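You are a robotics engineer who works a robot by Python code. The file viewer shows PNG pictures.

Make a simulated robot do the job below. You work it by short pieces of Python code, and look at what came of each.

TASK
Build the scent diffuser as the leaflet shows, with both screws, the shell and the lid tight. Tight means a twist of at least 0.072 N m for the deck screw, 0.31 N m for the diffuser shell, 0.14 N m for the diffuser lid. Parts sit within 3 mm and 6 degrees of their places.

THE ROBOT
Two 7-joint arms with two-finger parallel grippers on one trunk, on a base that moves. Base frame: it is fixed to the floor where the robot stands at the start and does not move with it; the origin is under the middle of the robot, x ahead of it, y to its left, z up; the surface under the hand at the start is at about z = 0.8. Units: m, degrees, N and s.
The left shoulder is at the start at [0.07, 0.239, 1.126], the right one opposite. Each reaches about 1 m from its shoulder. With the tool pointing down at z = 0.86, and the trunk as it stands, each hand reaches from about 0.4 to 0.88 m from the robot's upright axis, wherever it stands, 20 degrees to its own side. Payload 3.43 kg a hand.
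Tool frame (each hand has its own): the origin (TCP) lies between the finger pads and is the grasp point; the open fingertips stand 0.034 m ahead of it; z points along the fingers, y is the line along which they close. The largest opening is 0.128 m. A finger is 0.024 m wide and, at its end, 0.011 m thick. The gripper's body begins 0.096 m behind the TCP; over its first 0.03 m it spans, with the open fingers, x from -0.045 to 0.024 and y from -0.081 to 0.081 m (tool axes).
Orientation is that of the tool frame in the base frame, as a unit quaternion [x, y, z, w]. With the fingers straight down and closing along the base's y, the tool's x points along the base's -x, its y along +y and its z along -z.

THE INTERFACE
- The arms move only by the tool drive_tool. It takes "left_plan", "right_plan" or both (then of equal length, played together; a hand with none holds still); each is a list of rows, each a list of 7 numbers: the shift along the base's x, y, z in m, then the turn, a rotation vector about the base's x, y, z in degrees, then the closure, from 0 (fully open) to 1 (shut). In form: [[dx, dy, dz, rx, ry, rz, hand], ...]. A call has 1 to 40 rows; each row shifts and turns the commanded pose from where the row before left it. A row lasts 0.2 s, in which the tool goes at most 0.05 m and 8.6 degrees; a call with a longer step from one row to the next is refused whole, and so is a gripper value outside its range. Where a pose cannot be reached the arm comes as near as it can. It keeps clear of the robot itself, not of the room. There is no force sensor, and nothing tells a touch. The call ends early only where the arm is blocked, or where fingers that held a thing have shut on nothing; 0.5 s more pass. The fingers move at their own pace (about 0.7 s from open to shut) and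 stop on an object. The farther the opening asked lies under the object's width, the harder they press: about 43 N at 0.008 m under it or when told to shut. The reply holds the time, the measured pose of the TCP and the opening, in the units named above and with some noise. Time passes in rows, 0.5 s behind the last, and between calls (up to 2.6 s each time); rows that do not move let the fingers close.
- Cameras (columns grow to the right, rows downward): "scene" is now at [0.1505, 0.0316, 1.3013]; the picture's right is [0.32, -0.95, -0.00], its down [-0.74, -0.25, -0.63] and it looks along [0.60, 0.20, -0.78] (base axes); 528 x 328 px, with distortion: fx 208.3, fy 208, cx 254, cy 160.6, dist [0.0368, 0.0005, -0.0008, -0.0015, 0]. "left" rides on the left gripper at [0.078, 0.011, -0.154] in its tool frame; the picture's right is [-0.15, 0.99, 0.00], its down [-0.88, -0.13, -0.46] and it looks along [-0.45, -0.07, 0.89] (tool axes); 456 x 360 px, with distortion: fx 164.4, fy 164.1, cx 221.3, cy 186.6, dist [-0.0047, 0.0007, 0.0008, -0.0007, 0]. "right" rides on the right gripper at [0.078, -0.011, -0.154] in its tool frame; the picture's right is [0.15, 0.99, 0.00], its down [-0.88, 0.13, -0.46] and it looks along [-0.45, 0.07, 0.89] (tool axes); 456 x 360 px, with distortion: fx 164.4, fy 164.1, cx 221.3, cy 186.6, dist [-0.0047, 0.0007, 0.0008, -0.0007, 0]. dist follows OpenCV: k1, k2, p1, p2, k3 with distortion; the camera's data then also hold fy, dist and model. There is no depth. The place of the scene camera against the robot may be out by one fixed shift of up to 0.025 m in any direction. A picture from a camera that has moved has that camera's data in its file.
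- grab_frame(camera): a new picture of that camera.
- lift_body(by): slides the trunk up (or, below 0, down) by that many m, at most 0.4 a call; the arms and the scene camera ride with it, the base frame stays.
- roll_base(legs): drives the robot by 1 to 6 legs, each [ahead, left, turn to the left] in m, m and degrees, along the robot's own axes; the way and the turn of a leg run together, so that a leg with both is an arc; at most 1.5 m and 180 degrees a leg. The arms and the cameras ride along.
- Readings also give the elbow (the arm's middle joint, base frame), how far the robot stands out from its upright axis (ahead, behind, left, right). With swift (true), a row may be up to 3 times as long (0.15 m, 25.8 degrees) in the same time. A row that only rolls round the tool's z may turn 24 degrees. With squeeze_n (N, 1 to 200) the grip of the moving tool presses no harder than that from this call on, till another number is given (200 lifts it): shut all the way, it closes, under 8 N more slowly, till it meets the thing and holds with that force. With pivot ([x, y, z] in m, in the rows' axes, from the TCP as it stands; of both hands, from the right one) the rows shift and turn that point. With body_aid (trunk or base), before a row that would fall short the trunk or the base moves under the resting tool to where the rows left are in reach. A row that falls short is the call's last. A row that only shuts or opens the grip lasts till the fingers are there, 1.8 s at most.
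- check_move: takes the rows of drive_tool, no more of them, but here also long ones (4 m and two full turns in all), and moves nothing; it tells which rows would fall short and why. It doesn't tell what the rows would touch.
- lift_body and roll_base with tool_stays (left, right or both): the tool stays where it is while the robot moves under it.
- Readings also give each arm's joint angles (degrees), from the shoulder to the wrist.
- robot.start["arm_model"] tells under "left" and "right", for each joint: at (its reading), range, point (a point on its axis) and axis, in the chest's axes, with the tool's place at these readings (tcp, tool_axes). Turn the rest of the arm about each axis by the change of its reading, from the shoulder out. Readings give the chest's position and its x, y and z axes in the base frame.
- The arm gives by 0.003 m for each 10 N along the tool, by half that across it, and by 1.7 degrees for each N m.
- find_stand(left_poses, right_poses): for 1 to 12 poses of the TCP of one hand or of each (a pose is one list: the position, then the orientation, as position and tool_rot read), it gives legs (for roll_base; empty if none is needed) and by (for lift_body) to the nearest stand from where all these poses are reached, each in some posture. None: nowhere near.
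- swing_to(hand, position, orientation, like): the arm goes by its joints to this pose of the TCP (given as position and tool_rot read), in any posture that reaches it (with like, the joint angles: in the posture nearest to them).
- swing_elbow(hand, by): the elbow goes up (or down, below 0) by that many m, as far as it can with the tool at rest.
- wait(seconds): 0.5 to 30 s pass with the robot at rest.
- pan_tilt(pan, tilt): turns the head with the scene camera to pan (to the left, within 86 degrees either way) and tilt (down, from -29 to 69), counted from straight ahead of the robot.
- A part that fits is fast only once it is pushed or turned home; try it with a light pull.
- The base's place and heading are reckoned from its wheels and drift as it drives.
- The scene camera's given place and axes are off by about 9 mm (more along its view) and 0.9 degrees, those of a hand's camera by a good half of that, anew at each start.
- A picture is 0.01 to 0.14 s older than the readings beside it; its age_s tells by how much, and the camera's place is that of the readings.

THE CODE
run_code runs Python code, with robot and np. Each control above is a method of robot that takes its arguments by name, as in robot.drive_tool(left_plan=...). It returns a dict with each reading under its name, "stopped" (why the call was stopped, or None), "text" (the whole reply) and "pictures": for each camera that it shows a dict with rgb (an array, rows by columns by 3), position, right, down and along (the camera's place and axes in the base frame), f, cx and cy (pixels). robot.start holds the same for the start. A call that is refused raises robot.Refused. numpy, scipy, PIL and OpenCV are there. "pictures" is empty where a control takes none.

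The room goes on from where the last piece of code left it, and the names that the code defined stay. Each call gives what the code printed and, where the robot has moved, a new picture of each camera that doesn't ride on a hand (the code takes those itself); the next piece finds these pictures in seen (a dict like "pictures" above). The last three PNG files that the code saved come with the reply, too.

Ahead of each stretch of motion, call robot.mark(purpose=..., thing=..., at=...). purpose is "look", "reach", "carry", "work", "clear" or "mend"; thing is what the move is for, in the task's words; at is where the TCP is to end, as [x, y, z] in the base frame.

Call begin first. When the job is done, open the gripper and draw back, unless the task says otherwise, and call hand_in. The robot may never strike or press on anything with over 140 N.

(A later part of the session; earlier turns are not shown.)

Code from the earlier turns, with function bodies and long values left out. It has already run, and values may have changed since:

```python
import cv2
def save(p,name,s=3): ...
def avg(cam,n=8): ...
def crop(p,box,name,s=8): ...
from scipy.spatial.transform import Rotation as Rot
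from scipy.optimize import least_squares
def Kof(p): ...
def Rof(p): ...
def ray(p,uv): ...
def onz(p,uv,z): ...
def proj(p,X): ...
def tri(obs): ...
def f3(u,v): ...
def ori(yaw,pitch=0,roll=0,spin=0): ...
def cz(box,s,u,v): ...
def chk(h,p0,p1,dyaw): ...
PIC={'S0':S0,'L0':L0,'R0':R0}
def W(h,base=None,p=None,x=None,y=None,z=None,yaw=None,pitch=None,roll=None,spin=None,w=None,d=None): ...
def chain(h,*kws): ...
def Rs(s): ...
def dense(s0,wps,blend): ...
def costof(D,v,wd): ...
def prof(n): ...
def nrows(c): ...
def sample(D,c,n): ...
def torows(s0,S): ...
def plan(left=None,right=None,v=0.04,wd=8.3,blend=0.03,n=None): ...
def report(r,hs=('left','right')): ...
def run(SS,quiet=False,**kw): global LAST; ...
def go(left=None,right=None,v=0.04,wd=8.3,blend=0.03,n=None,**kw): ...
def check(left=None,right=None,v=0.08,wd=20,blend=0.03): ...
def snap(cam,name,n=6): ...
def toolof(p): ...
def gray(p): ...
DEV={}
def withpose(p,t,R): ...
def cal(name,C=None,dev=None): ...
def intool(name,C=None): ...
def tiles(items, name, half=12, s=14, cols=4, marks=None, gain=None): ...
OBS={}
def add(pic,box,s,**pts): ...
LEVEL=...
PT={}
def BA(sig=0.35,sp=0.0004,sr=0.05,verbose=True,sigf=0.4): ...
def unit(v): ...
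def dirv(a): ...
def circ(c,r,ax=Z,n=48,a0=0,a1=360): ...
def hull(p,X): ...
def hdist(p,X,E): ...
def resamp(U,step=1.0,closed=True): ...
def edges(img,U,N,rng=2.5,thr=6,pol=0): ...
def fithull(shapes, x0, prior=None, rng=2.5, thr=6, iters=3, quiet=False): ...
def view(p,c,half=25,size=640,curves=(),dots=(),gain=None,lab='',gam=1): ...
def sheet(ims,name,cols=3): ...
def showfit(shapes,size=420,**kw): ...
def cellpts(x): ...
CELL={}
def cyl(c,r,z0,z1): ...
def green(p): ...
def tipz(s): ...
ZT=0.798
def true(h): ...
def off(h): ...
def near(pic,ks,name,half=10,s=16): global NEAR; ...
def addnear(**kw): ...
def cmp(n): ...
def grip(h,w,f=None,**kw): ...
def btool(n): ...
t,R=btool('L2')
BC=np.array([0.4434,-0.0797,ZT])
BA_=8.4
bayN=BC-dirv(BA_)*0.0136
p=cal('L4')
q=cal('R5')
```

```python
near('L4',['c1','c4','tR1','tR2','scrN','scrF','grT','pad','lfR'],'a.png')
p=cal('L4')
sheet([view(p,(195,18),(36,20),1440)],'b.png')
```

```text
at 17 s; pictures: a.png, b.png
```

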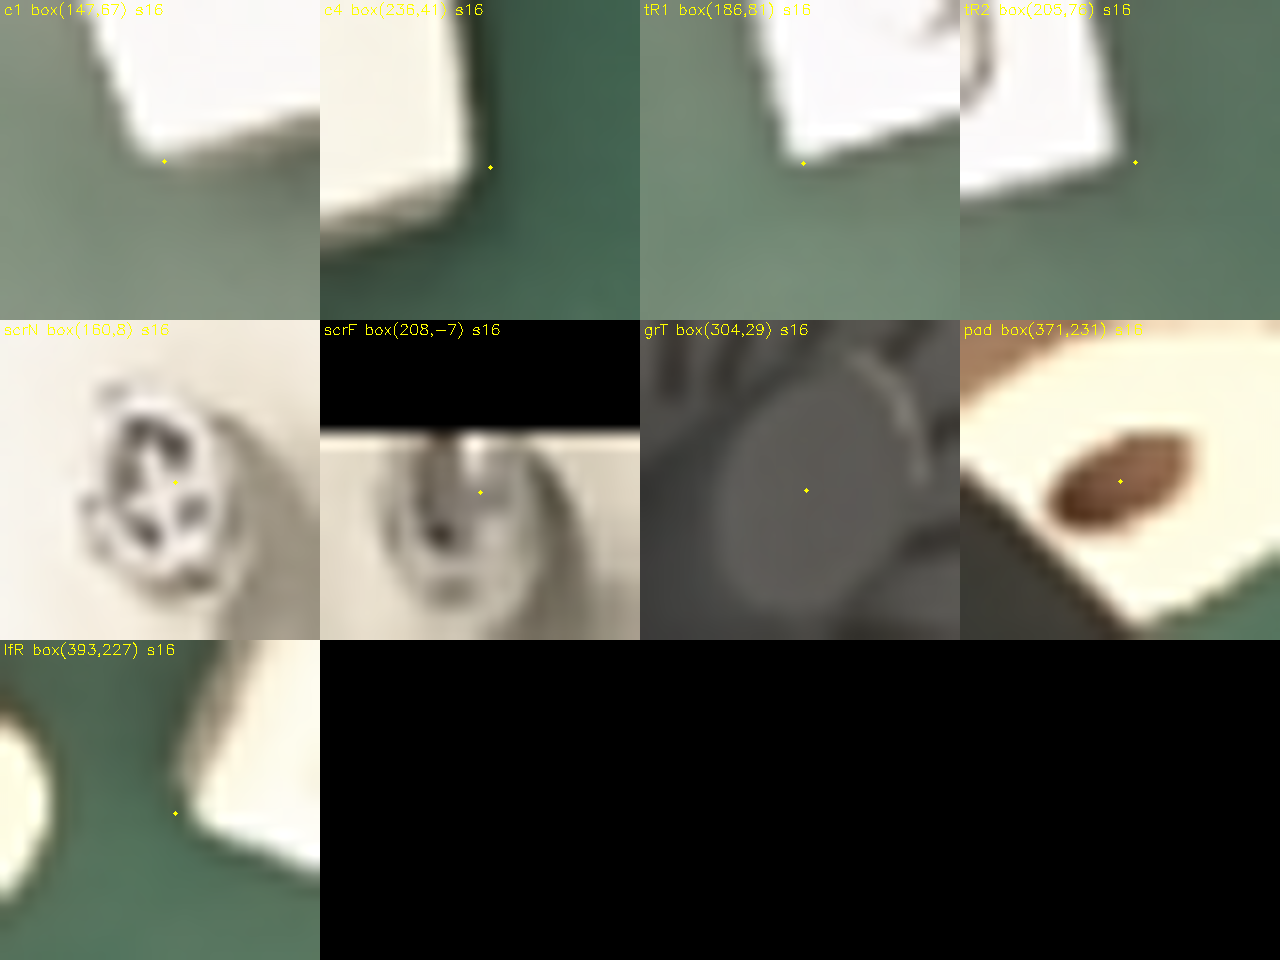

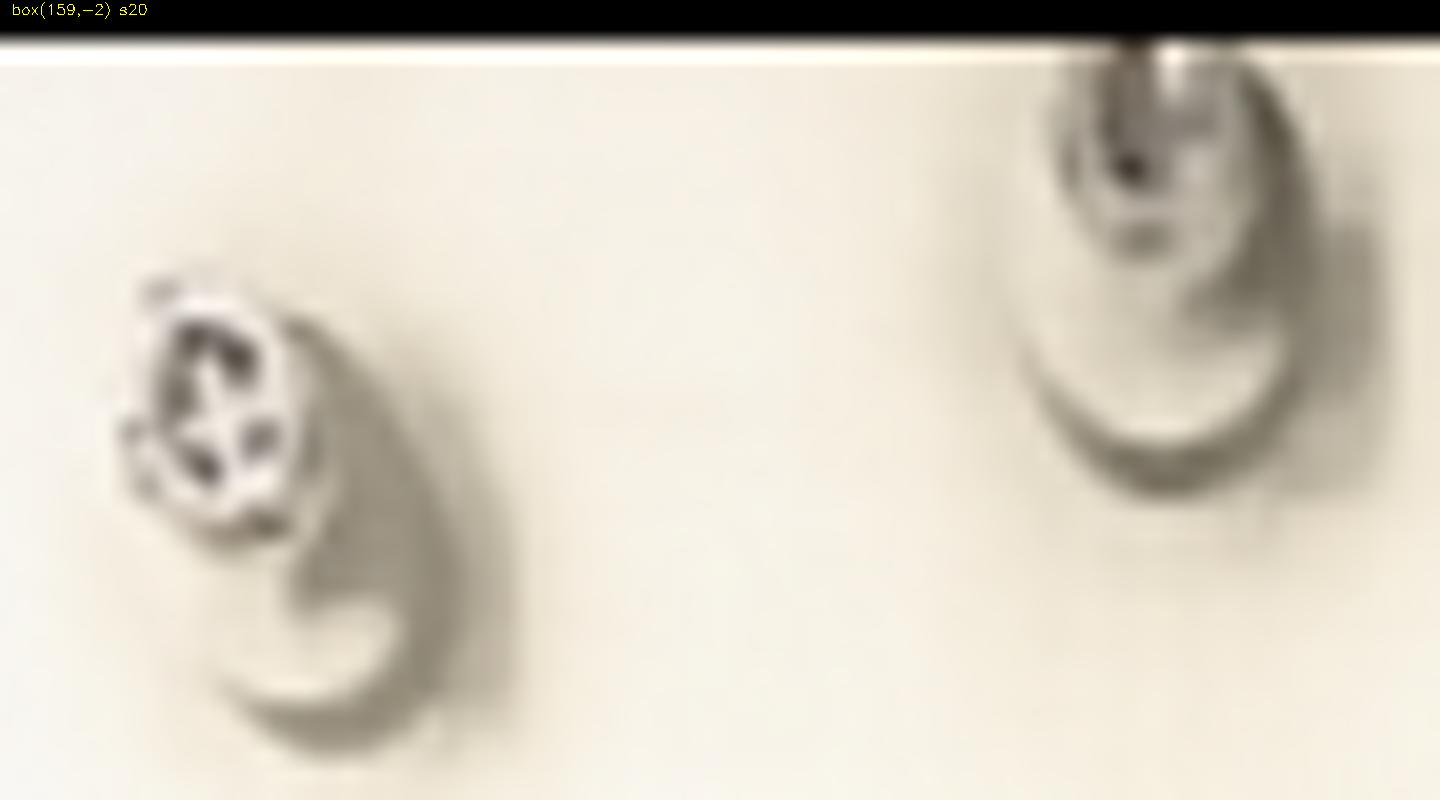

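```python
addnear(c1=(140,159),c4=(473,173),tR1=(790,166),tR2=(1123,154),scrN=(150,482),grT=(815,490),pad=(1121,483),lfR=(188,818))
add('L4',(174,115),7,pL=(388,189),pF=(485,367),pinF=(612,360),kNL=(316,239),kFL=(472,215))
add('R5',(171-100,120),7,pR=(1119,494),pF=(1135,429),pinF=(1265,287),tR1=(792,126),kFR=(1187,461))
add('R4',(176-90,135),8,pinF=(1326,211),kNL=(956,150),kFL=(1124,133),kFR=(1237,406),kNR=(1040,433))
for k in ('c1','c2','c3','c4','s1','s4','grT','yr','lfL','tR1','tR2'): pass
def track(a,b,ks,half=7):
    A,B=gray(PIC[a]),gray(PIC[b])
    for k in ks:
        uv=OBS[k][a]; T=cv2.getRectSubPix(A,(2*half+1,)*2,tuple(map(float,uv)))
        M=np.array([[1,0,uv[0]-half],[0,1,uv[1]-half]],np.float32)
        cc,M=cv2.findTransformECC(T,B,M,cv2.MOTION_TRANSLATION,(3,50,1e-4),None,1)
        if cc>0.9: OBS[k][b]=M[:,2].astype(float)+half
track('R3','R4',('c1','c2','c3','c4','s1','s4','grT','yr','lfL','tR1','tR2'))
track('R3','R5',('c1','grT','lfL'))
LEVEL+=[['pL','pR','postL'],['pN','pF','plusN']]
BA(sp=0.0008,sr=0.08,verbose=False); cmp('L4')
for k in ('pL','pR','pF','pinF','kNL','kFL','scrN','scrF'): print(k,PT[k])
def sat(p):
    a=p['rgb'].astype(float); return np.abs(a[...,0]-a[...,1])
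def cellpts2(x): return cellpts([*x[:4],0.0071,x[4]]*np.ones(6))
sh=[dict(p=cal('L4'),f=cellpts2,img=sat(PIC['L4']),pol=-1,keep=lambda U,N:(U[:,1]<163)|(U[:,1]>188)),dict(p=cal('R5'),f=cellpts2,img=sat(PIC['R5']),pol=-1,keep=lambda U,N:U[:,1]>167)]
t,R=btool('L4'); c=t+R@[0,0,0.030]; print(c)
x=fithull(sh,[*c,98.5,0.0482],[.005,.005,.005,1,.0005]); sheet(showfit(sh,500),'a.png')
BC[:2]=(PT['pL']+PT['pR'])[:2]/2; d=PT['pL']-PT['pR']; print(BC,np.degrees(np.arctan2(d[1],d[0])))
print('cell-bay',x[:3]-(BC-dirv(8.4)*0.0136),'cell in tool',(x[:3]-t)@R)
Rb=Rot.from_euler('z',8.4,degrees=True).as_matrix()
for k in ('pinF','kNL','kFL'): print(k,(PT[k]-BC)@Rb)
for k in ('kNR','kFR'): print(k,(onz(cal('R4'),OBS[k]['R4'],PT['kNL'][2])-BC)@Rb)
```

```text
left [2.5 0.6 0.8] [-0.01 -0.13 -0.26] +- [0.5 0.6 0.6] [0.15 0.11 0.1 ]
right [1.5 2.2 2.2] [-0.25 -0.27  0.27] +- [0.3 0.4 0.5] [0.08 0.07 0.1 ]
scene [ 0.6  7.6 -4.3] [-0.33 -0.21 -0.58] +- [2.6 3.2 1.4] [0.3  0.23 0.13]
L0 rms 0.23 [-1.2 -0.5 -0.1] [-0.04  0.11 -0.06] []
L1 rms 0.19 [0.6 0.3 0.2] [-0.03 -0.03  0.06] []
L2 rms 0.20 [0.4 0.4 0. ] [ 0.02 -0.01  0.05] []
L4 rms 0.14 [ 0.6  0.2 -1. ] [ 0.   -0.02 -0.03] []
R0 rms 0.19 [-0.4  0.4  0.4] [0.05 0.01 0.  ] []
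R1 rms 0.21 [-0.2  0.3 -0.3] [-0.01  0.01  0.01] []
R2 rms 0.21 [ 0.4 -0.   0.3] [-0.02  0.01 -0.01] []
R3 rms 0.15 [-0.2 -1.2  0.3] [ 0.05 -0.    0.02] []
R4 rms 0.15 [-0.1 -0.1  0. ] [-0.04 -0.02  0.01] []
R5 rms 0.16 [0.2 0.  0. ] [-0.01  0.02 -0.02] []
S0 rms 0.22 [-0.2  0.1  0. ] [ 0.03  0.   -0.02] []
S1 rms 0.17 [ 0.1 -0.1 -0.1] [-0.03 -0.    0.03] []
finger [(-0.2, -0.2), (-0.2, -0.2), (-0.1, 1.5), (0.1, 0.5), (-0.1, 0.0), (0.3, 0.3), (-0.1, 0.2), (0.0, 0.2), (0.2, -0.1), (-0.6, -0.2), (-0.1, 0.1), (0.1, 0.2), (0.3, -0.2), (-0.3, -0.2), (-0.2, 0.4)] -0.06135868875411265
L4 BA-cmd [-2.3 -1.3 -0.1] cam-cmd [-2.9 -1.5  0.9] read-cmd [-2.  -2.2 -1.1]
pL [ 0.4386 -0.0452  0.8278]
pR [ 0.4483 -0.113   0.8278]
pF [ 0.4593 -0.0841  0.8069]
pinF [ 0.4784 -0.0738  0.8308]
kNL [ 0.4267 -0.0546  0.8238]
kFL [ 0.4532 -0.0502  0.8241]
scrN [0.3829 0.0629 0.8237]
scrF [0.4253 0.0727 0.8233]
[ 0.4286 -0.083   0.8379]
fit [ 0.4286 -0.0823  0.8388 98.9707  0.0469] mad px [0.18, 0.3] [45, 40]
[ 0.4435 -0.0791  0.798 ] 98.10467381161288
cell-bay [-0.0014 -0.0012  0.0408] cell in tool [0.0007 0.0001 0.0291]
pinF [0.0354 0.0001 0.0328]
kNL [-0.013   0.0267  0.0258]
kFL [0.0138 0.0272 0.0261]
kNR [-0.013  -0.027   0.0258]
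kFR [ 0.0139 -0.027   0.0258]
at 17 s; pictures: a.png
```

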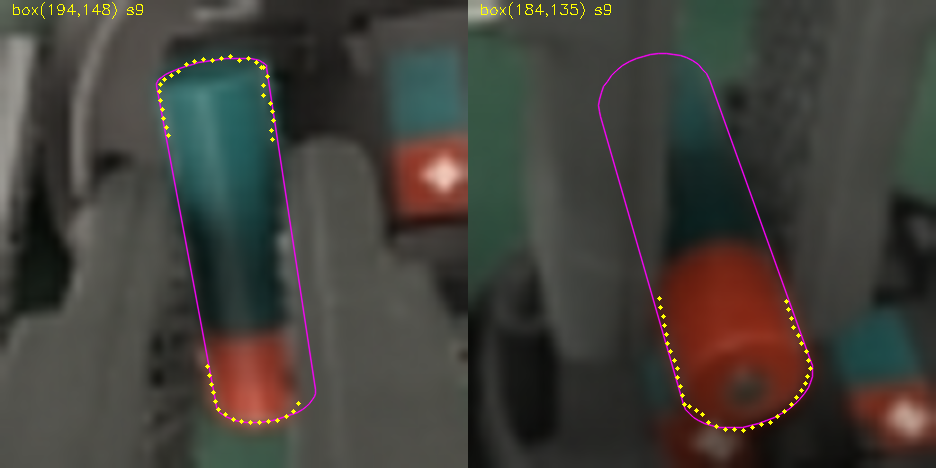

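```python
def auto(new,refs=None,ks=None,half=6,srch=4,minc=0.85,quiet=False):
    p=cal(new); B=PIC[new]['rgb'].astype(np.float32); got={}
    for k in ks or PT:
        uv=proj(p,PT[k])[0]
        if (PT[k]-p['position'])@p['along']<0.03 or not(12<uv[0]<B.shape[1]-12 and 12<uv[1]<B.shape[0]-12): continue
        best=None
        for r in (refs or list(OBS[k])):
            if r==new or r not in OBS[k]: continue
            q=cal(r)
            if unit(PT[k]-q['position'])@unit(PT[k]-p['position'])<0.95: continue
            d=np.array([[0,0,0],[.002,0,0],[0,.002,0]])+PT[k]; a=proj(p,d); b=proj(q,d)
            J=(b[1:]-b[0]).T@np.linalg.inv((a[1:]-a[0]).T)
            if not 0.3<abs(np.linalg.det(J))<3: continue
            u=4; n=2*half*u+1; M=np.c_[J/u,OBS[k][r]-J@[half,half]]
            T=cv2.warpAffine(PIC[r]['rgb'].astype(np.float32),M,(n,n),flags=cv2.INTER_CUBIC|cv2.WARP_INVERSE_MAP,borderMode=cv2.BORDER_REPLICATE)
            m=n+2*srch*u; S=cv2.warpAffine(B,np.c_[np.eye(2)/u,uv-half-srch],(m,m),flags=cv2.INTER_CUBIC|cv2.WARP_INVERSE_MAP)
            C=cv2.matchTemplate(S,T,cv2.TM_CCOEFF_NORMED); j,i=np.unravel_index(C.argmax(),C.shape)
            if 0<i<C.shape[1]-1 and 0<j<C.shape[0]-1 and C.max()>minc and (best is None or C.max()>best[0]):
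                pk=lambda a,b,c:(a-c)/(2*(a-2*b+c))
                best=(C.max(),uv+np.array([i+pk(*C[j,i-1:i+2]),j+pk(*C[j-1:j+2,i])])/u-srch)
        if best: OBS[k][new]=best[1]; got[k]=round(float(best[0]),2)
    if not quiet: print(new,got)
def locate(n,sp=0.001,sr=0.1):
    ks=[k for k in PT if n in OBS[k]]
    if not ks: print('no landmarks'); return
    X=np.array([PT[k] for k in ks]); U=np.array([OBS[k][n] for k in ks])
    f=lambda d:np.r_[(proj(cal(n,None,{n:d}),X)-U).ravel()/0.3,d[:3]/sp,d[3:]/np.radians(sr)]
    DEV[n]=least_squares(f,np.zeros(6),loss='cauchy',f_scale=2,x_scale=0.001).x
    e=np.linalg.norm(proj(cal(n),X)-U,axis=1); print(n,'n',len(ks),'med err %.2f'%np.median(e),[(k,round(a,1)) for k,a in zip(ks,e) if a>0.8])
    for k,a in zip(ks,e):
        if a>1.2: del OBS[k][n]
    if PIC[n]['cam']!='scene': cmp(n); print('   tcp',btool(n)[0],'rot err',np.round(np.degrees((Rot.from_matrix(btool(n)[1])*Rs(PIC[n]['cmd'][PIC[n]['cam']]).inv()).as_rotvec()),2))
GONE={'postL','postR','plusN','plusF'}
def look(cam,n,k=6):
    snap(cam,n,k); auto(n,ks=[k for k in PT if k not in GONE],quiet=True); locate(n); return cal(n)
r=go(left=[dict(d=[0.0014,0.0019,-0.008],yaw=-81.8)],v=0.005)
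p=look('left','L5'); q=look('right','R6')
def ghost(p,c,a): return hull(p,cellpts(np.array([*c,a,0.0071,0.0485])))[0]
t,R=btool('L5'); c=t+R@[0.0005,0,0.0293]; bayN=BC-dirv(8.2)*0.0134+dirv(98.2)*0.0007; print('cell-bay',c-bayN,c)
sheet([view(p,(224,165),50,700,gain=(5,170),curves=[ghost(p,[*bayN[:2],c[2]],98.2)]),view(q,(221,170),50,700,gain=(5,170),curves=[ghost(q,[*bayN[:2],c[2]],98.2)])],'a.png')
```

```text
left t 17.5 pos [0.4306, -0.0825, 0.8641] err mm [-1.7 -2.7  4.1] deg [-0.18  0.31  0.31] w 0.0129 j [84.4, 5.8, -88.3, 113.4, 85.4, -92.9, 25.8]
L5 tool [ 0.4313 -0.0836  0.8652] vs cmd mm [-1.1 -3.8  5.2] [-0.17  0.24  0.33]
L5 n 13 med err 0.23 []
L5 BA-cmd [-2.6 -2.2  3.8] cam-cmd [-1.1 -3.8  5.2] read-cmd [-1.7 -2.7  4.1]
   tcp [ 0.4298 -0.082   0.8638] rot err [-0.14  0.27  0.23]
R6 tool [ 0.4393 -0.1025  0.8241] vs cmd mm [-3.2 -0.8  0.6] [ 0.24  0.07 -0.02]
R6 n 12 med err 0.20 []
R6 BA-cmd [-3.1 -0.9  0.7] cam-cmd [-3.2 -0.8  0.6] read-cmd [-2.2 -1.4  1.4]
   tcp [ 0.4394 -0.1025  0.8243] rot err [ 0.23  0.14 -0.05]
cell-bay [-0.0005 -0.0012  0.0365] [ 0.4296 -0.0816  0.8345]
at 17 s; pictures: scene, a.png
```

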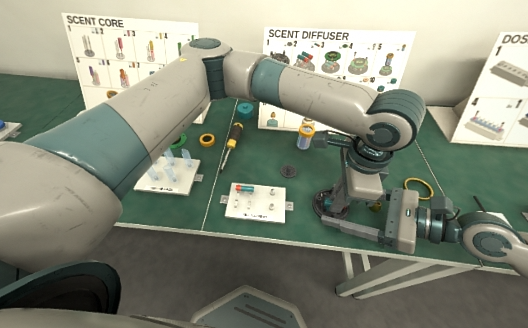

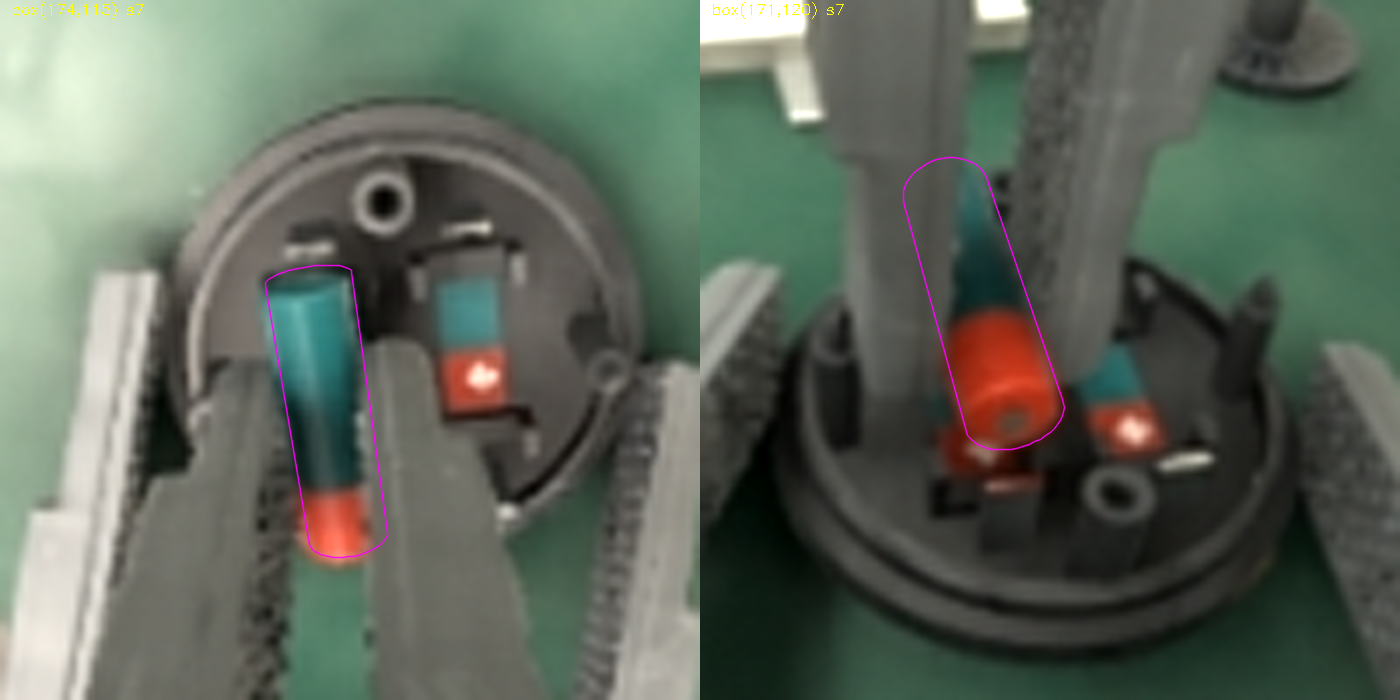

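```python
p=look('left','L5b'); q=look('right','R6b',10)
print(LAST['text'])
t,R=btool('L5b')
def fingerbox(t,R,w,sgn,z=0.034,th=0.011): return np.array([t+R@[x,sgn*(w/2+y),z] for x,y in ((.012,0),(.012,th),(-.012,th),(-.012,0))])
pinN=BC-dirv(8.2)*0.0354
sheet([view(q,(205,170),30,900,gain=(5,150),curves=[proj(q,fingerbox(t,R,0.0129,-1)),proj(q,fingerbox(t,R,0.0129,1)),proj(q,circ(pinN+[0,0,0.0298],0.0035))])],'a.png')
print((pinN-t)@R)
```

```text
L5b tool [ 0.4313 -0.0836  0.8652] vs cmd mm [-1.1 -3.8  5.2] [-0.17  0.24  0.33]
L5b n 13 med err 0.23 []
L5b BA-cmd [-2.6 -2.2  3.8] cam-cmd [-1.1 -3.8  5.2] read-cmd [-1.7 -2.7  4.1]
   tcp [ 0.4298 -0.082   0.8638] rot err [-0.14  0.27  0.23]
R6b tool [ 0.4393 -0.1025  0.8241] vs cmd mm [-3.2 -0.8  0.6] [ 0.24  0.07 -0.02]
R6b n 12 med err 0.20 []
R6b BA-cmd [-3.1 -0.9  0.7] cam-cmd [-3.2 -0.8  0.6] read-cmd [-2.2 -1.4  1.4]
   tcp [ 0.4394 -0.1025  0.8242] rot err [ 0.23  0.15 -0.04]
t: 17.5
left_position: [0.4306, -0.0825, 0.8641]
left_tool_rot: [0.653, 0.758, -0.003, -0.001]
left_width: 0.0129
left_joint angles: [84.4, 5.8, -88.3, 113.4, 85.4, -92.9, 25.8]
left_elbow: [0.4972, 0.251, 1.0876]
right_position: [0.4403, -0.1031, 0.825]
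right_tool_rot: [0.645, 0.54, 0.414, -0.347]
right_width: 0.0921
right_joint angles: [54.9, 63.2, -85.4, 129.7, -84.1, 18.1, -39.0]
right_elbow: [0.2563, -0.6069, 1.0013]
left joints allow a turn about the tool's z of: [190.0, -150.0]
trunk travel left (down, up): [-0.606, 0.334]
robot x, y, heading: [0.0009, -0.0019, 0.1]
stands out: [0.57, 0.299, 0.316, 0.679]
chest position: [0.0024, -0.0012, 1.1254]
chest axes: [[1.0, 0.0, -0.0028], [0.0, 1.0, 0.0014], [0.0028, -0.0014, 1.0]]
head pan, tilt: [18.5, 50.8]
[ 0.0011 -0.0211  0.0659]
at 17 s; pictures: a.png
```

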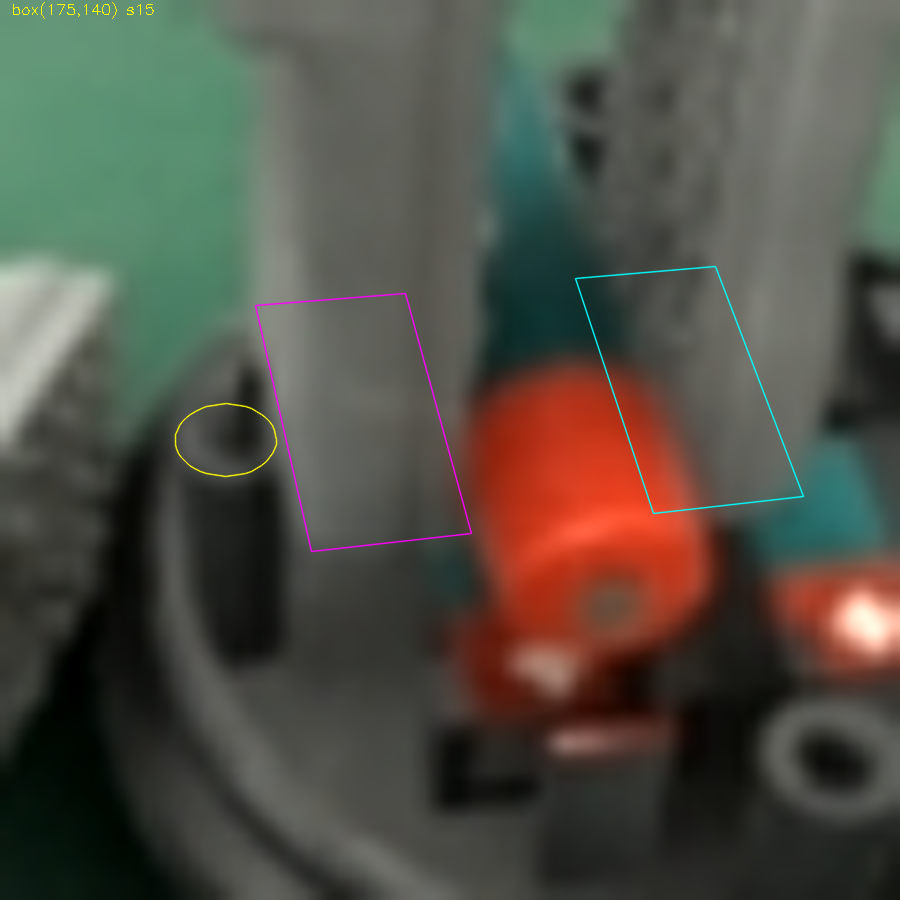

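```python
r=run({'left':np.array(chain('left',dict(d=[0.001,0.0006,0.004]),dict(d=[0.001,0.0006,0.0]),dict(d=[0,0,-0.004]),dict(d=[0,0,-0.003]),dict(d=[0,0,-0.001])))})
p=look('left','L6'); q=look('right','R7')
t,R=btool('L6'); c=t+R@[0.0005,0,0.0293]; print('cell-bay',c-bayN,c)
sheet([view(p,(224,165),35,700,gain=(5,170),curves=[ghost(p,[*bayN[:2],c[2]],98.2)]),view(q,(215,175),35,700,gain=(5,170),curves=[ghost(q,[*bayN[:2],c[2]],98.2)])],'a.png')
```

```text
left t 18.8 pos [0.4326, -0.0808, 0.8569] err mm [-1.7 -2.2  0.9] deg [0.07 0.09 0.31] w 0.0129 j [84.0, 6.1, -88.9, 113.4, 84.6, -92.6, 25.5]
L6 tool [ 0.432  -0.082   0.8583] vs cmd mm [-2.3 -3.4  2.3] [-0.08  0.04  0.28]
L6 n 10 med err 0.26 [('pad', np.float64(1.7))]
L6 BA-cmd [-2.2 -1.5  0.9] cam-cmd [-2.3 -3.4  2.3] read-cmd [-1.7 -2.2  0.9]
   tcp [ 0.4321 -0.0801  0.8569] rot err [-0.02  0.06  0.25]
R7 tool [ 0.4393 -0.1025  0.8242] vs cmd mm [-3.2 -0.8  0.7] [ 0.26  0.12 -0.03]
R7 n 12 med err 0.21 []
R7 BA-cmd [-3.2 -1.1  1. ] cam-cmd [-3.2 -0.8  0.7] read-cmd [-2.2 -1.4  1.4]
   tcp [ 0.4393 -0.1028  0.8245] rot err [ 0.23  0.17 -0.05]
cell-bay [0.0019 0.0007 0.0296] [ 0.432  -0.0796  0.8276]
at 19 s; pictures: scene, a.png
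```

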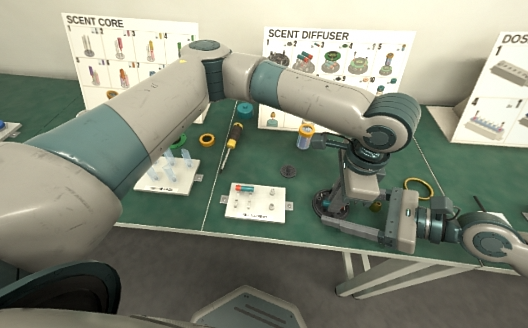

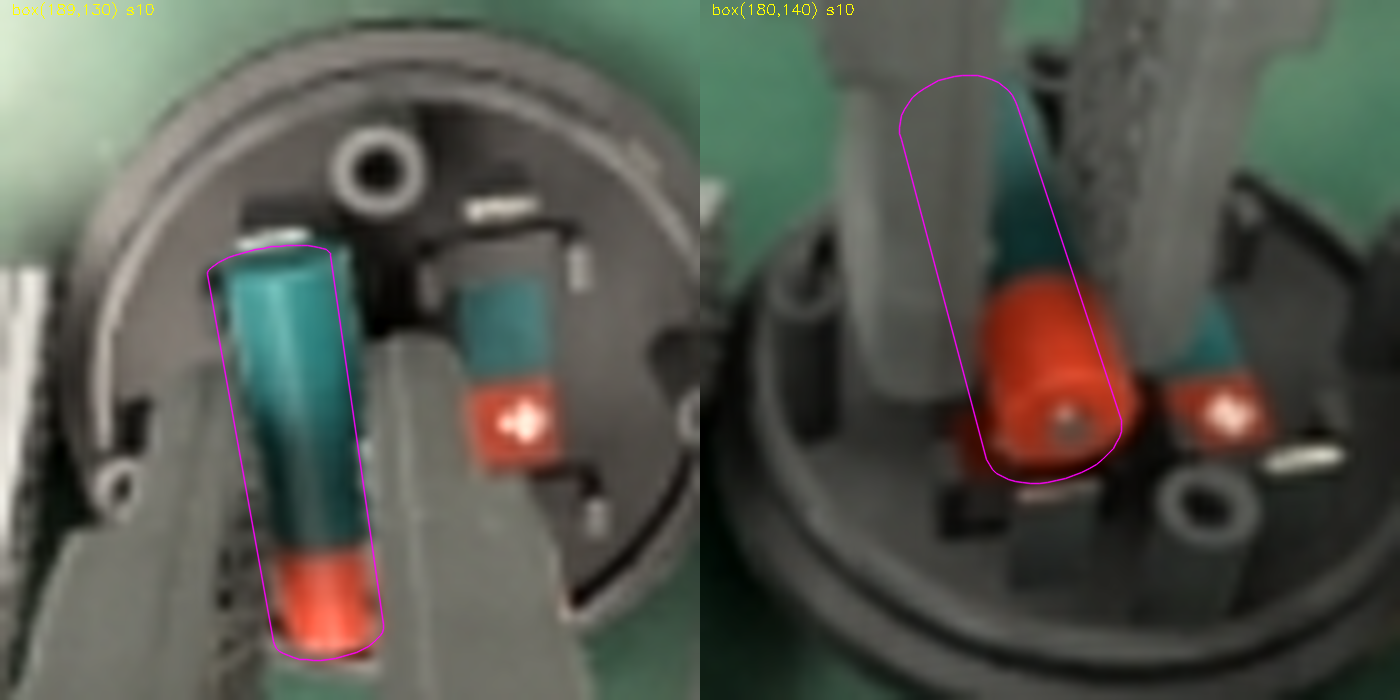

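```python
robot.mark(purpose='work',thing='cell',at=[*bayN[:2],0.844])
r=run({'left':np.array(chain('left',dict(d=[-0.0007,-0.0005,-0.002]),dict(d=[-0.0006,-0.0002,-0.003]),dict(d=[0,0,-0.004]),dict(d=[0,0,-0.004]),dict(d=[0,0,-0.003]),dict(d=[0,0,-0.002]),dict(d=[0,0,0])))})
p=look('left','L7'); q=look('right','R8')
t,R=btool('L7'); c=t+R@[0.0005,0,0.0293]; print('cell-bay',c-bayN,c)
sheet([view(p,(224,165),35,700,gain=(5,170),curves=[ghost(p,[*bayN[:2],c[2]],98.2)]),view(q,(215,175),35,700,gain=(5,170),curves=[ghost(q,[*bayN[:2],c[2]],98.2)])],'a.png')
```

```text
left t 20.2 pos [0.4326, -0.0813, 0.8451] err mm [-0.4 -2.   7.1] deg [-0.31 -0.18  0.24] w 0.0129 j [82.9, 6.1, -89.8, 113.3, 83.0, -92.0, 25.5]
L7 tool [ 0.4312 -0.082   0.8451] vs cmd mm [-1.8 -2.7  7.1] [-0.22 -0.07  0.24]
L7 n 10 med err 0.29 []
L7 BA-cmd [-2.3 -2.   7.2] cam-cmd [-1.8 -2.7  7.1] read-cmd [-0.4 -2.   7.1]
   tcp [ 0.4308 -0.0813  0.8452] rot err [-0.23 -0.07  0.25]
R8 tool [ 0.4393 -0.1025  0.8241] vs cmd mm [-3.2 -0.8  0.6] [ 0.29  0.07 -0.08]
R8 n 12 med err 0.19 [('grT', np.float64(0.8))]
R8 BA-cmd [-3.1 -0.9  0.6] cam-cmd [-3.2 -0.8  0.6] read-cmd [-2.2 -1.3  1.4]
   tcp [ 0.4394 -0.1026  0.8242] rot err [ 0.27  0.14 -0.09]
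cell-bay [ 0.0006 -0.0006  0.0179] [ 0.4307 -0.0809  0.8159]
at 20 s; pictures: scene, a.png
```

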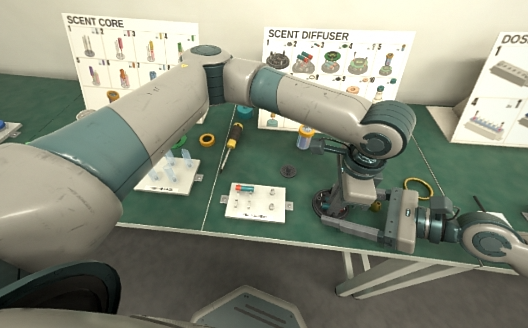

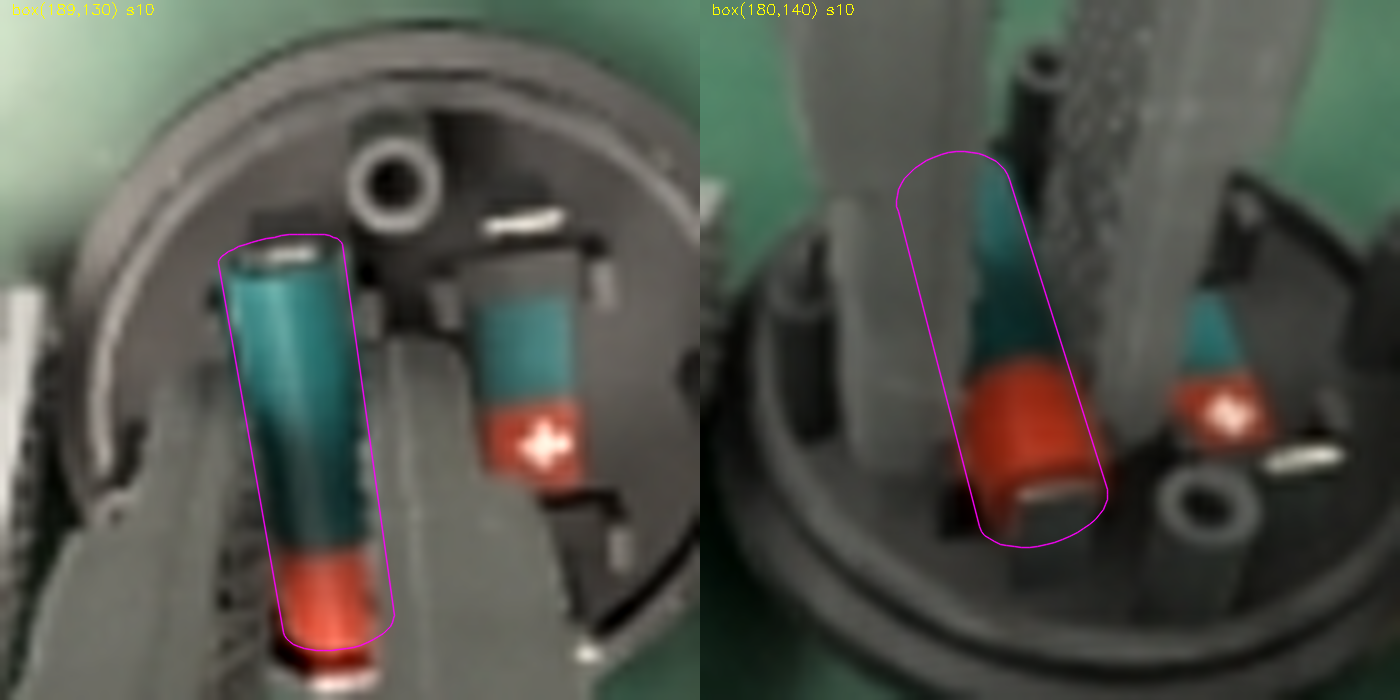

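```python
for a,b in (((1131,255),(527,295)),((1125,233),(522,257)),((1152,341),(533,404)),((1190,208),(604,283)),((1080,217),(446,303))):
    X,e=tri([(cal('R4'),cz((86,135),8,*a)),(cal('L7'),cz((189,130),10,*b))]); print(X,(X-BC)@Rb,e)
sheet([view(cal(n),(220,175),28,450,gain=(5,170),lab=n) for n in ('L3','L6','L7')],'a.png')
```

```text
[ 0.4552 -0.0629  0.8102] [0.0139 0.0143 0.0122] [array([ 0.46, -0.01]), array([-0.49, -0.09])]
[ 0.4545 -0.0583  0.8104] [0.014  0.019  0.0124] [array([ 0.27, -0.  ]), array([-0.29, -0.05])]
[ 0.457  -0.078   0.8069] [ 0.0136 -0.0009  0.0089] [array([ 0.57, -0.01]), array([-0.56, -0.11])]
[ 0.4635 -0.0594  0.8171] [0.0227 0.0166 0.0191] [array([ 0.06, -0.  ]), array([-0.07, -0.01])]
[ 0.4457 -0.0618  0.8172] [0.0047 0.0168 0.0192] [array([0.01, 0.  ]), array([-0.01, -0.  ])]
at 20 s; pictures: a.png
```

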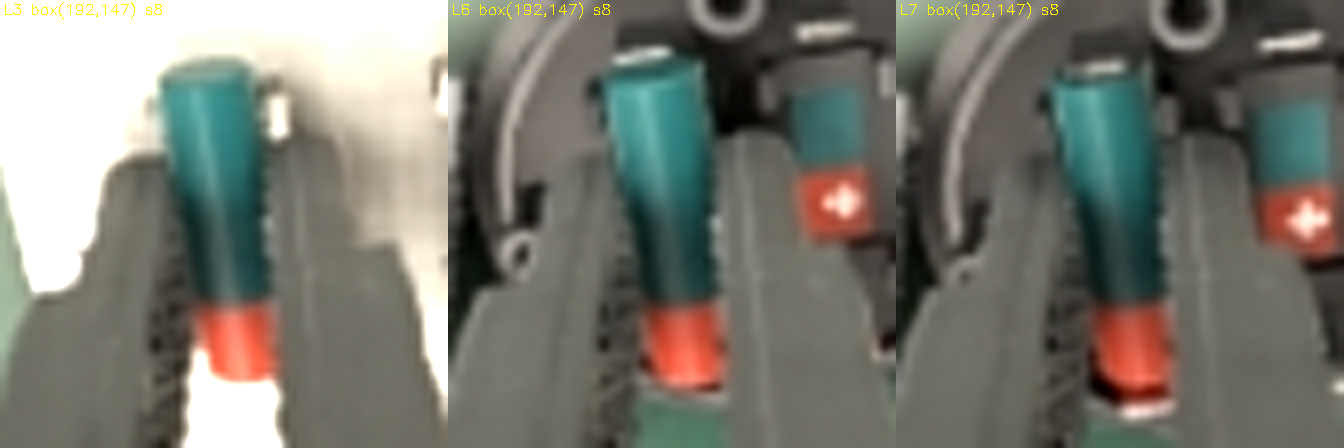

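```python
r=run({'left':np.array(chain('left',dict(d=[0,0,0.002]),dict(d=[0,0,0.003]),dict(d=[0,0,0.001]),dict(d=[0,0,0.002]),dict(d=[0,0,0.002])))},squeeze_n=1.5)
p=look('left','L8'); q=look('right','R9')
sheet([view(cal(n),(220,170),28,450,gain=(5,170),lab=n) for n in ('L7','L8','R8','R9')],'a.png',2)
```

```text
left t 21.7 pos [0.4308, -0.0797, 0.8451] err mm [-2.2 -0.4 -2.9] deg [-0.1   0.24 -0.01] w 0.0138 j [83.1, 6.2, -89.7, 113.5, 83.4, -92.2, 25.4]
L8 tool [ 0.4309 -0.0805  0.8469] vs cmd mm [-2.1 -1.2 -1.1] [-0.22  0.14  0.18]
L8 n 9 med err 0.44 [('pL', np.float64(1.0)), ('pF', np.float64(0.9))]
L8 BA-cmd [-2.   0.2 -1.5] cam-cmd [-2.1 -1.2 -1.1] read-cmd [-2.2 -0.4 -2.9]
   tcp [ 0.4311 -0.0791  0.8465] rot err [-0.16  0.13  0.11]
R9 tool [ 0.4411 -0.1019  0.825 ] vs cmd mm [-1.4 -0.2  1.5] [ 0.28 -0.01 -0.12]
R9 n 12 med err 0.25 [('grT', np.float64(0.8))]
R9 BA-cmd [-2.8 -0.5  0.4] cam-cmd [-1.4 -0.2  1.5] read-cmd [-1.2 -0.9  0.2]
   tcp [ 0.4397 -0.1022  0.8239] rot err [ 0.29  0.12 -0.22]
at 22 s; pictures: scene, a.png
```

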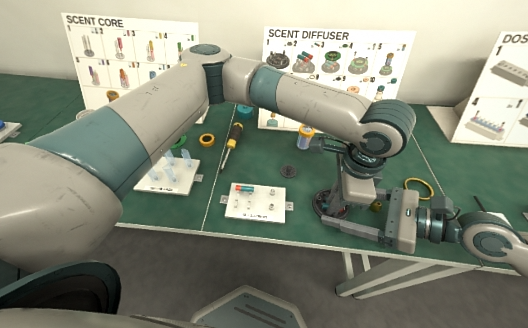

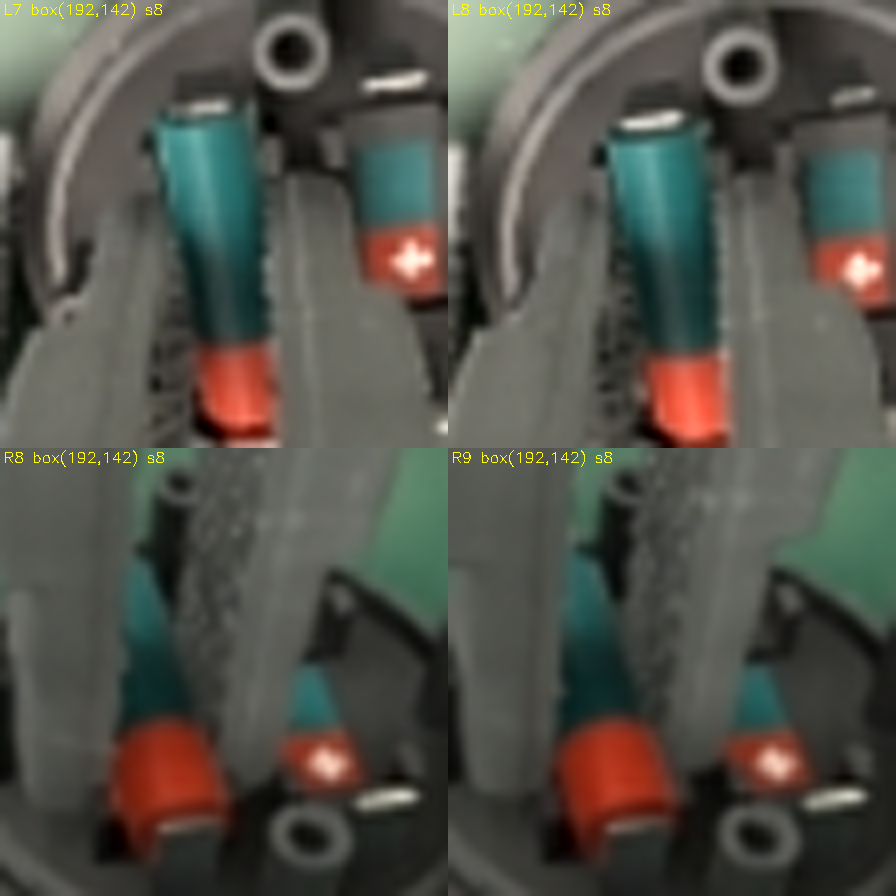

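```python
cF=CELL['F']
w=[dict(d=[0.0005,0,0.002],w=0.017),dict(z=0.905,w=0.017),dict(p=[cF[0]+0.002,cF[1]+0.0005,0.905],yaw=-257.2,w=0.028),dict(z=0.866)]
t=check(left=w)
if 'every row' in t:
    robot.mark(purpose='clear',thing='cell',at=[0.431,-0.08,0.89])
    S=plan(left=w,v=0.035,blend=0.015)['left']
    S=np.vstack([W('left',d=[0.0005,0,0.001],w=0.017),S]); print(np.round(S[:6],3))
    robot.mark(purpose='reach',thing='second cell',at=[cF[0],cF[1],0.849])
    run({'left':S},squeeze_n=25)
    p=look('left','L9'); q=look('right','R10')
    t,R=btool('L9'); print('cell in tool',(cF[:3]-t)@R)
    sheet([view(p,(224,160),45,720,curves=[hull(p,cellpts(cF))[0]]),view(q,(221,180),45,720,gain=(10,170))],'a.png')
```

```text
every row is in reach
[[   0.434   -0.079    0.849  -81.8      0.       0.       0.       0.017]
 [   0.434   -0.079    0.861  -81.8      0.       0.       0.       0.017]
 [   0.434   -0.079    0.888  -81.8      0.       0.       0.       0.017]
 [   0.433   -0.071    0.904  -88.401    0.       0.       0.       0.017]
 [   0.432   -0.061    0.905  -96.37     0.       0.       0.       0.018]
 [   0.431   -0.05     0.905 -104.34     0.       0.       0.       0.018]]
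left t 27.6 pos [0.4093, 0.145, 0.8676] err mm [-1.5 -0.1  1.6] deg [-0.18  0.14  0.11] w 0.0288 j [81.5, 38.8, -84.7, 137.1, 85.4, -94.6, -159.3]
L9 tool [0.4074 0.1445 0.8675] vs cmd mm [-3.3 -0.5  1.5] [-0.09  0.23  0.13]
L9 n 2 med err 0.32 []
L9 BA-cmd [-1.2 -2.8  2.6] cam-cmd [-3.3 -0.5  1.5] read-cmd [-1.5 -0.1  1.6]
   tcp [0.4096 0.1423 0.8686] rot err [-0.13  0.2   0.09]
R10 tool [ 0.4387 -0.1017  0.8249] vs cmd mm [-3.8 -0.1  1.4] [ 0.18  0.08 -0.1 ]
R10 n 19 med err 0.20 []
R10 BA-cmd [-2.9 -0.9  1.1] cam-cmd [-3.8 -0.1  1.4] read-cmd [-4.1 -0.5  2. ]
   tcp [ 0.4396 -0.1026  0.8246] rot err [ 0.09  0.09 -0.13]
cell in tool [-0.0025  0.0001  0.0495]
at 28 s; pictures: scene, a.png
```

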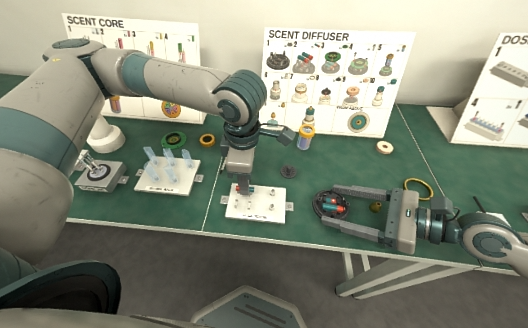

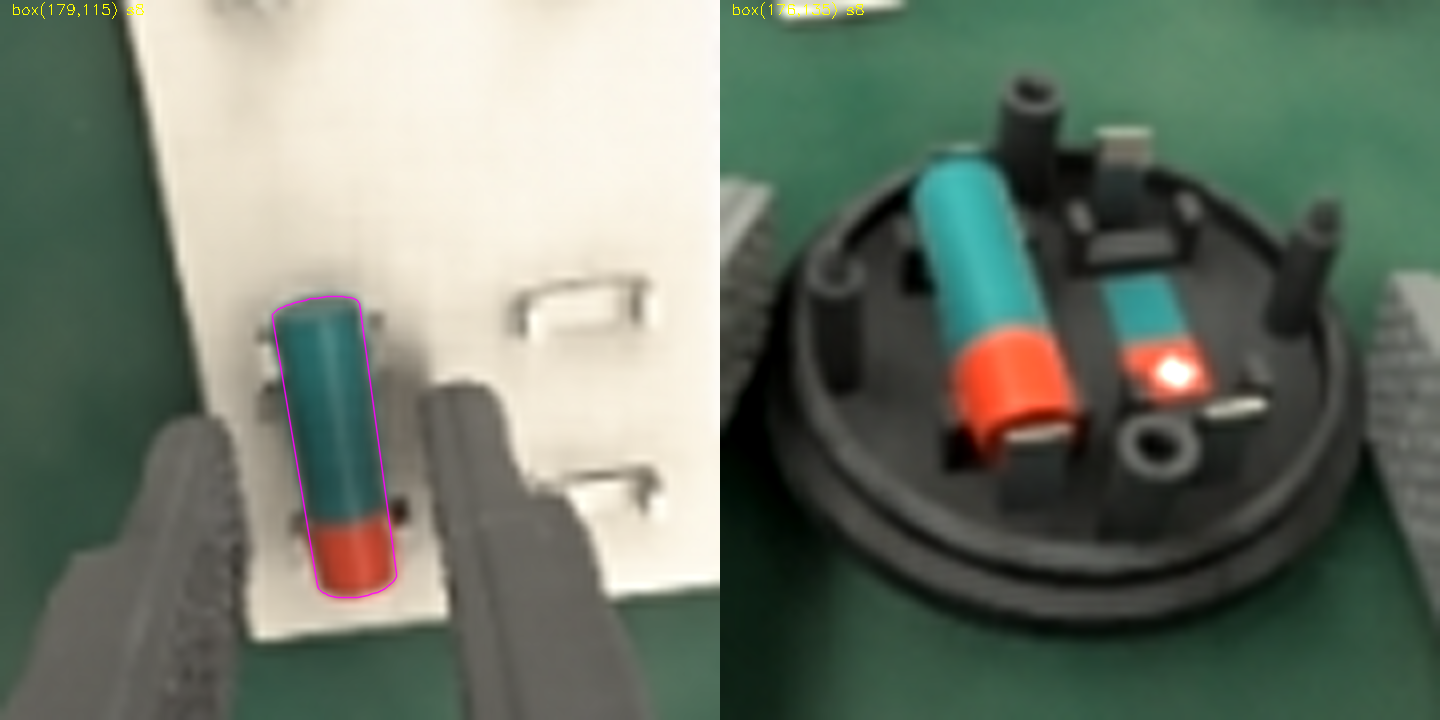

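```python
near('L9',['c1','c2','c3','c4','tR1','tR2','scrN','scrF','grT','tL1','tL2','sT2'],'a.png')
save(PIC['L9'],'b.png',2)
```

```text
at 28 s; pictures: a.png, b.png
```

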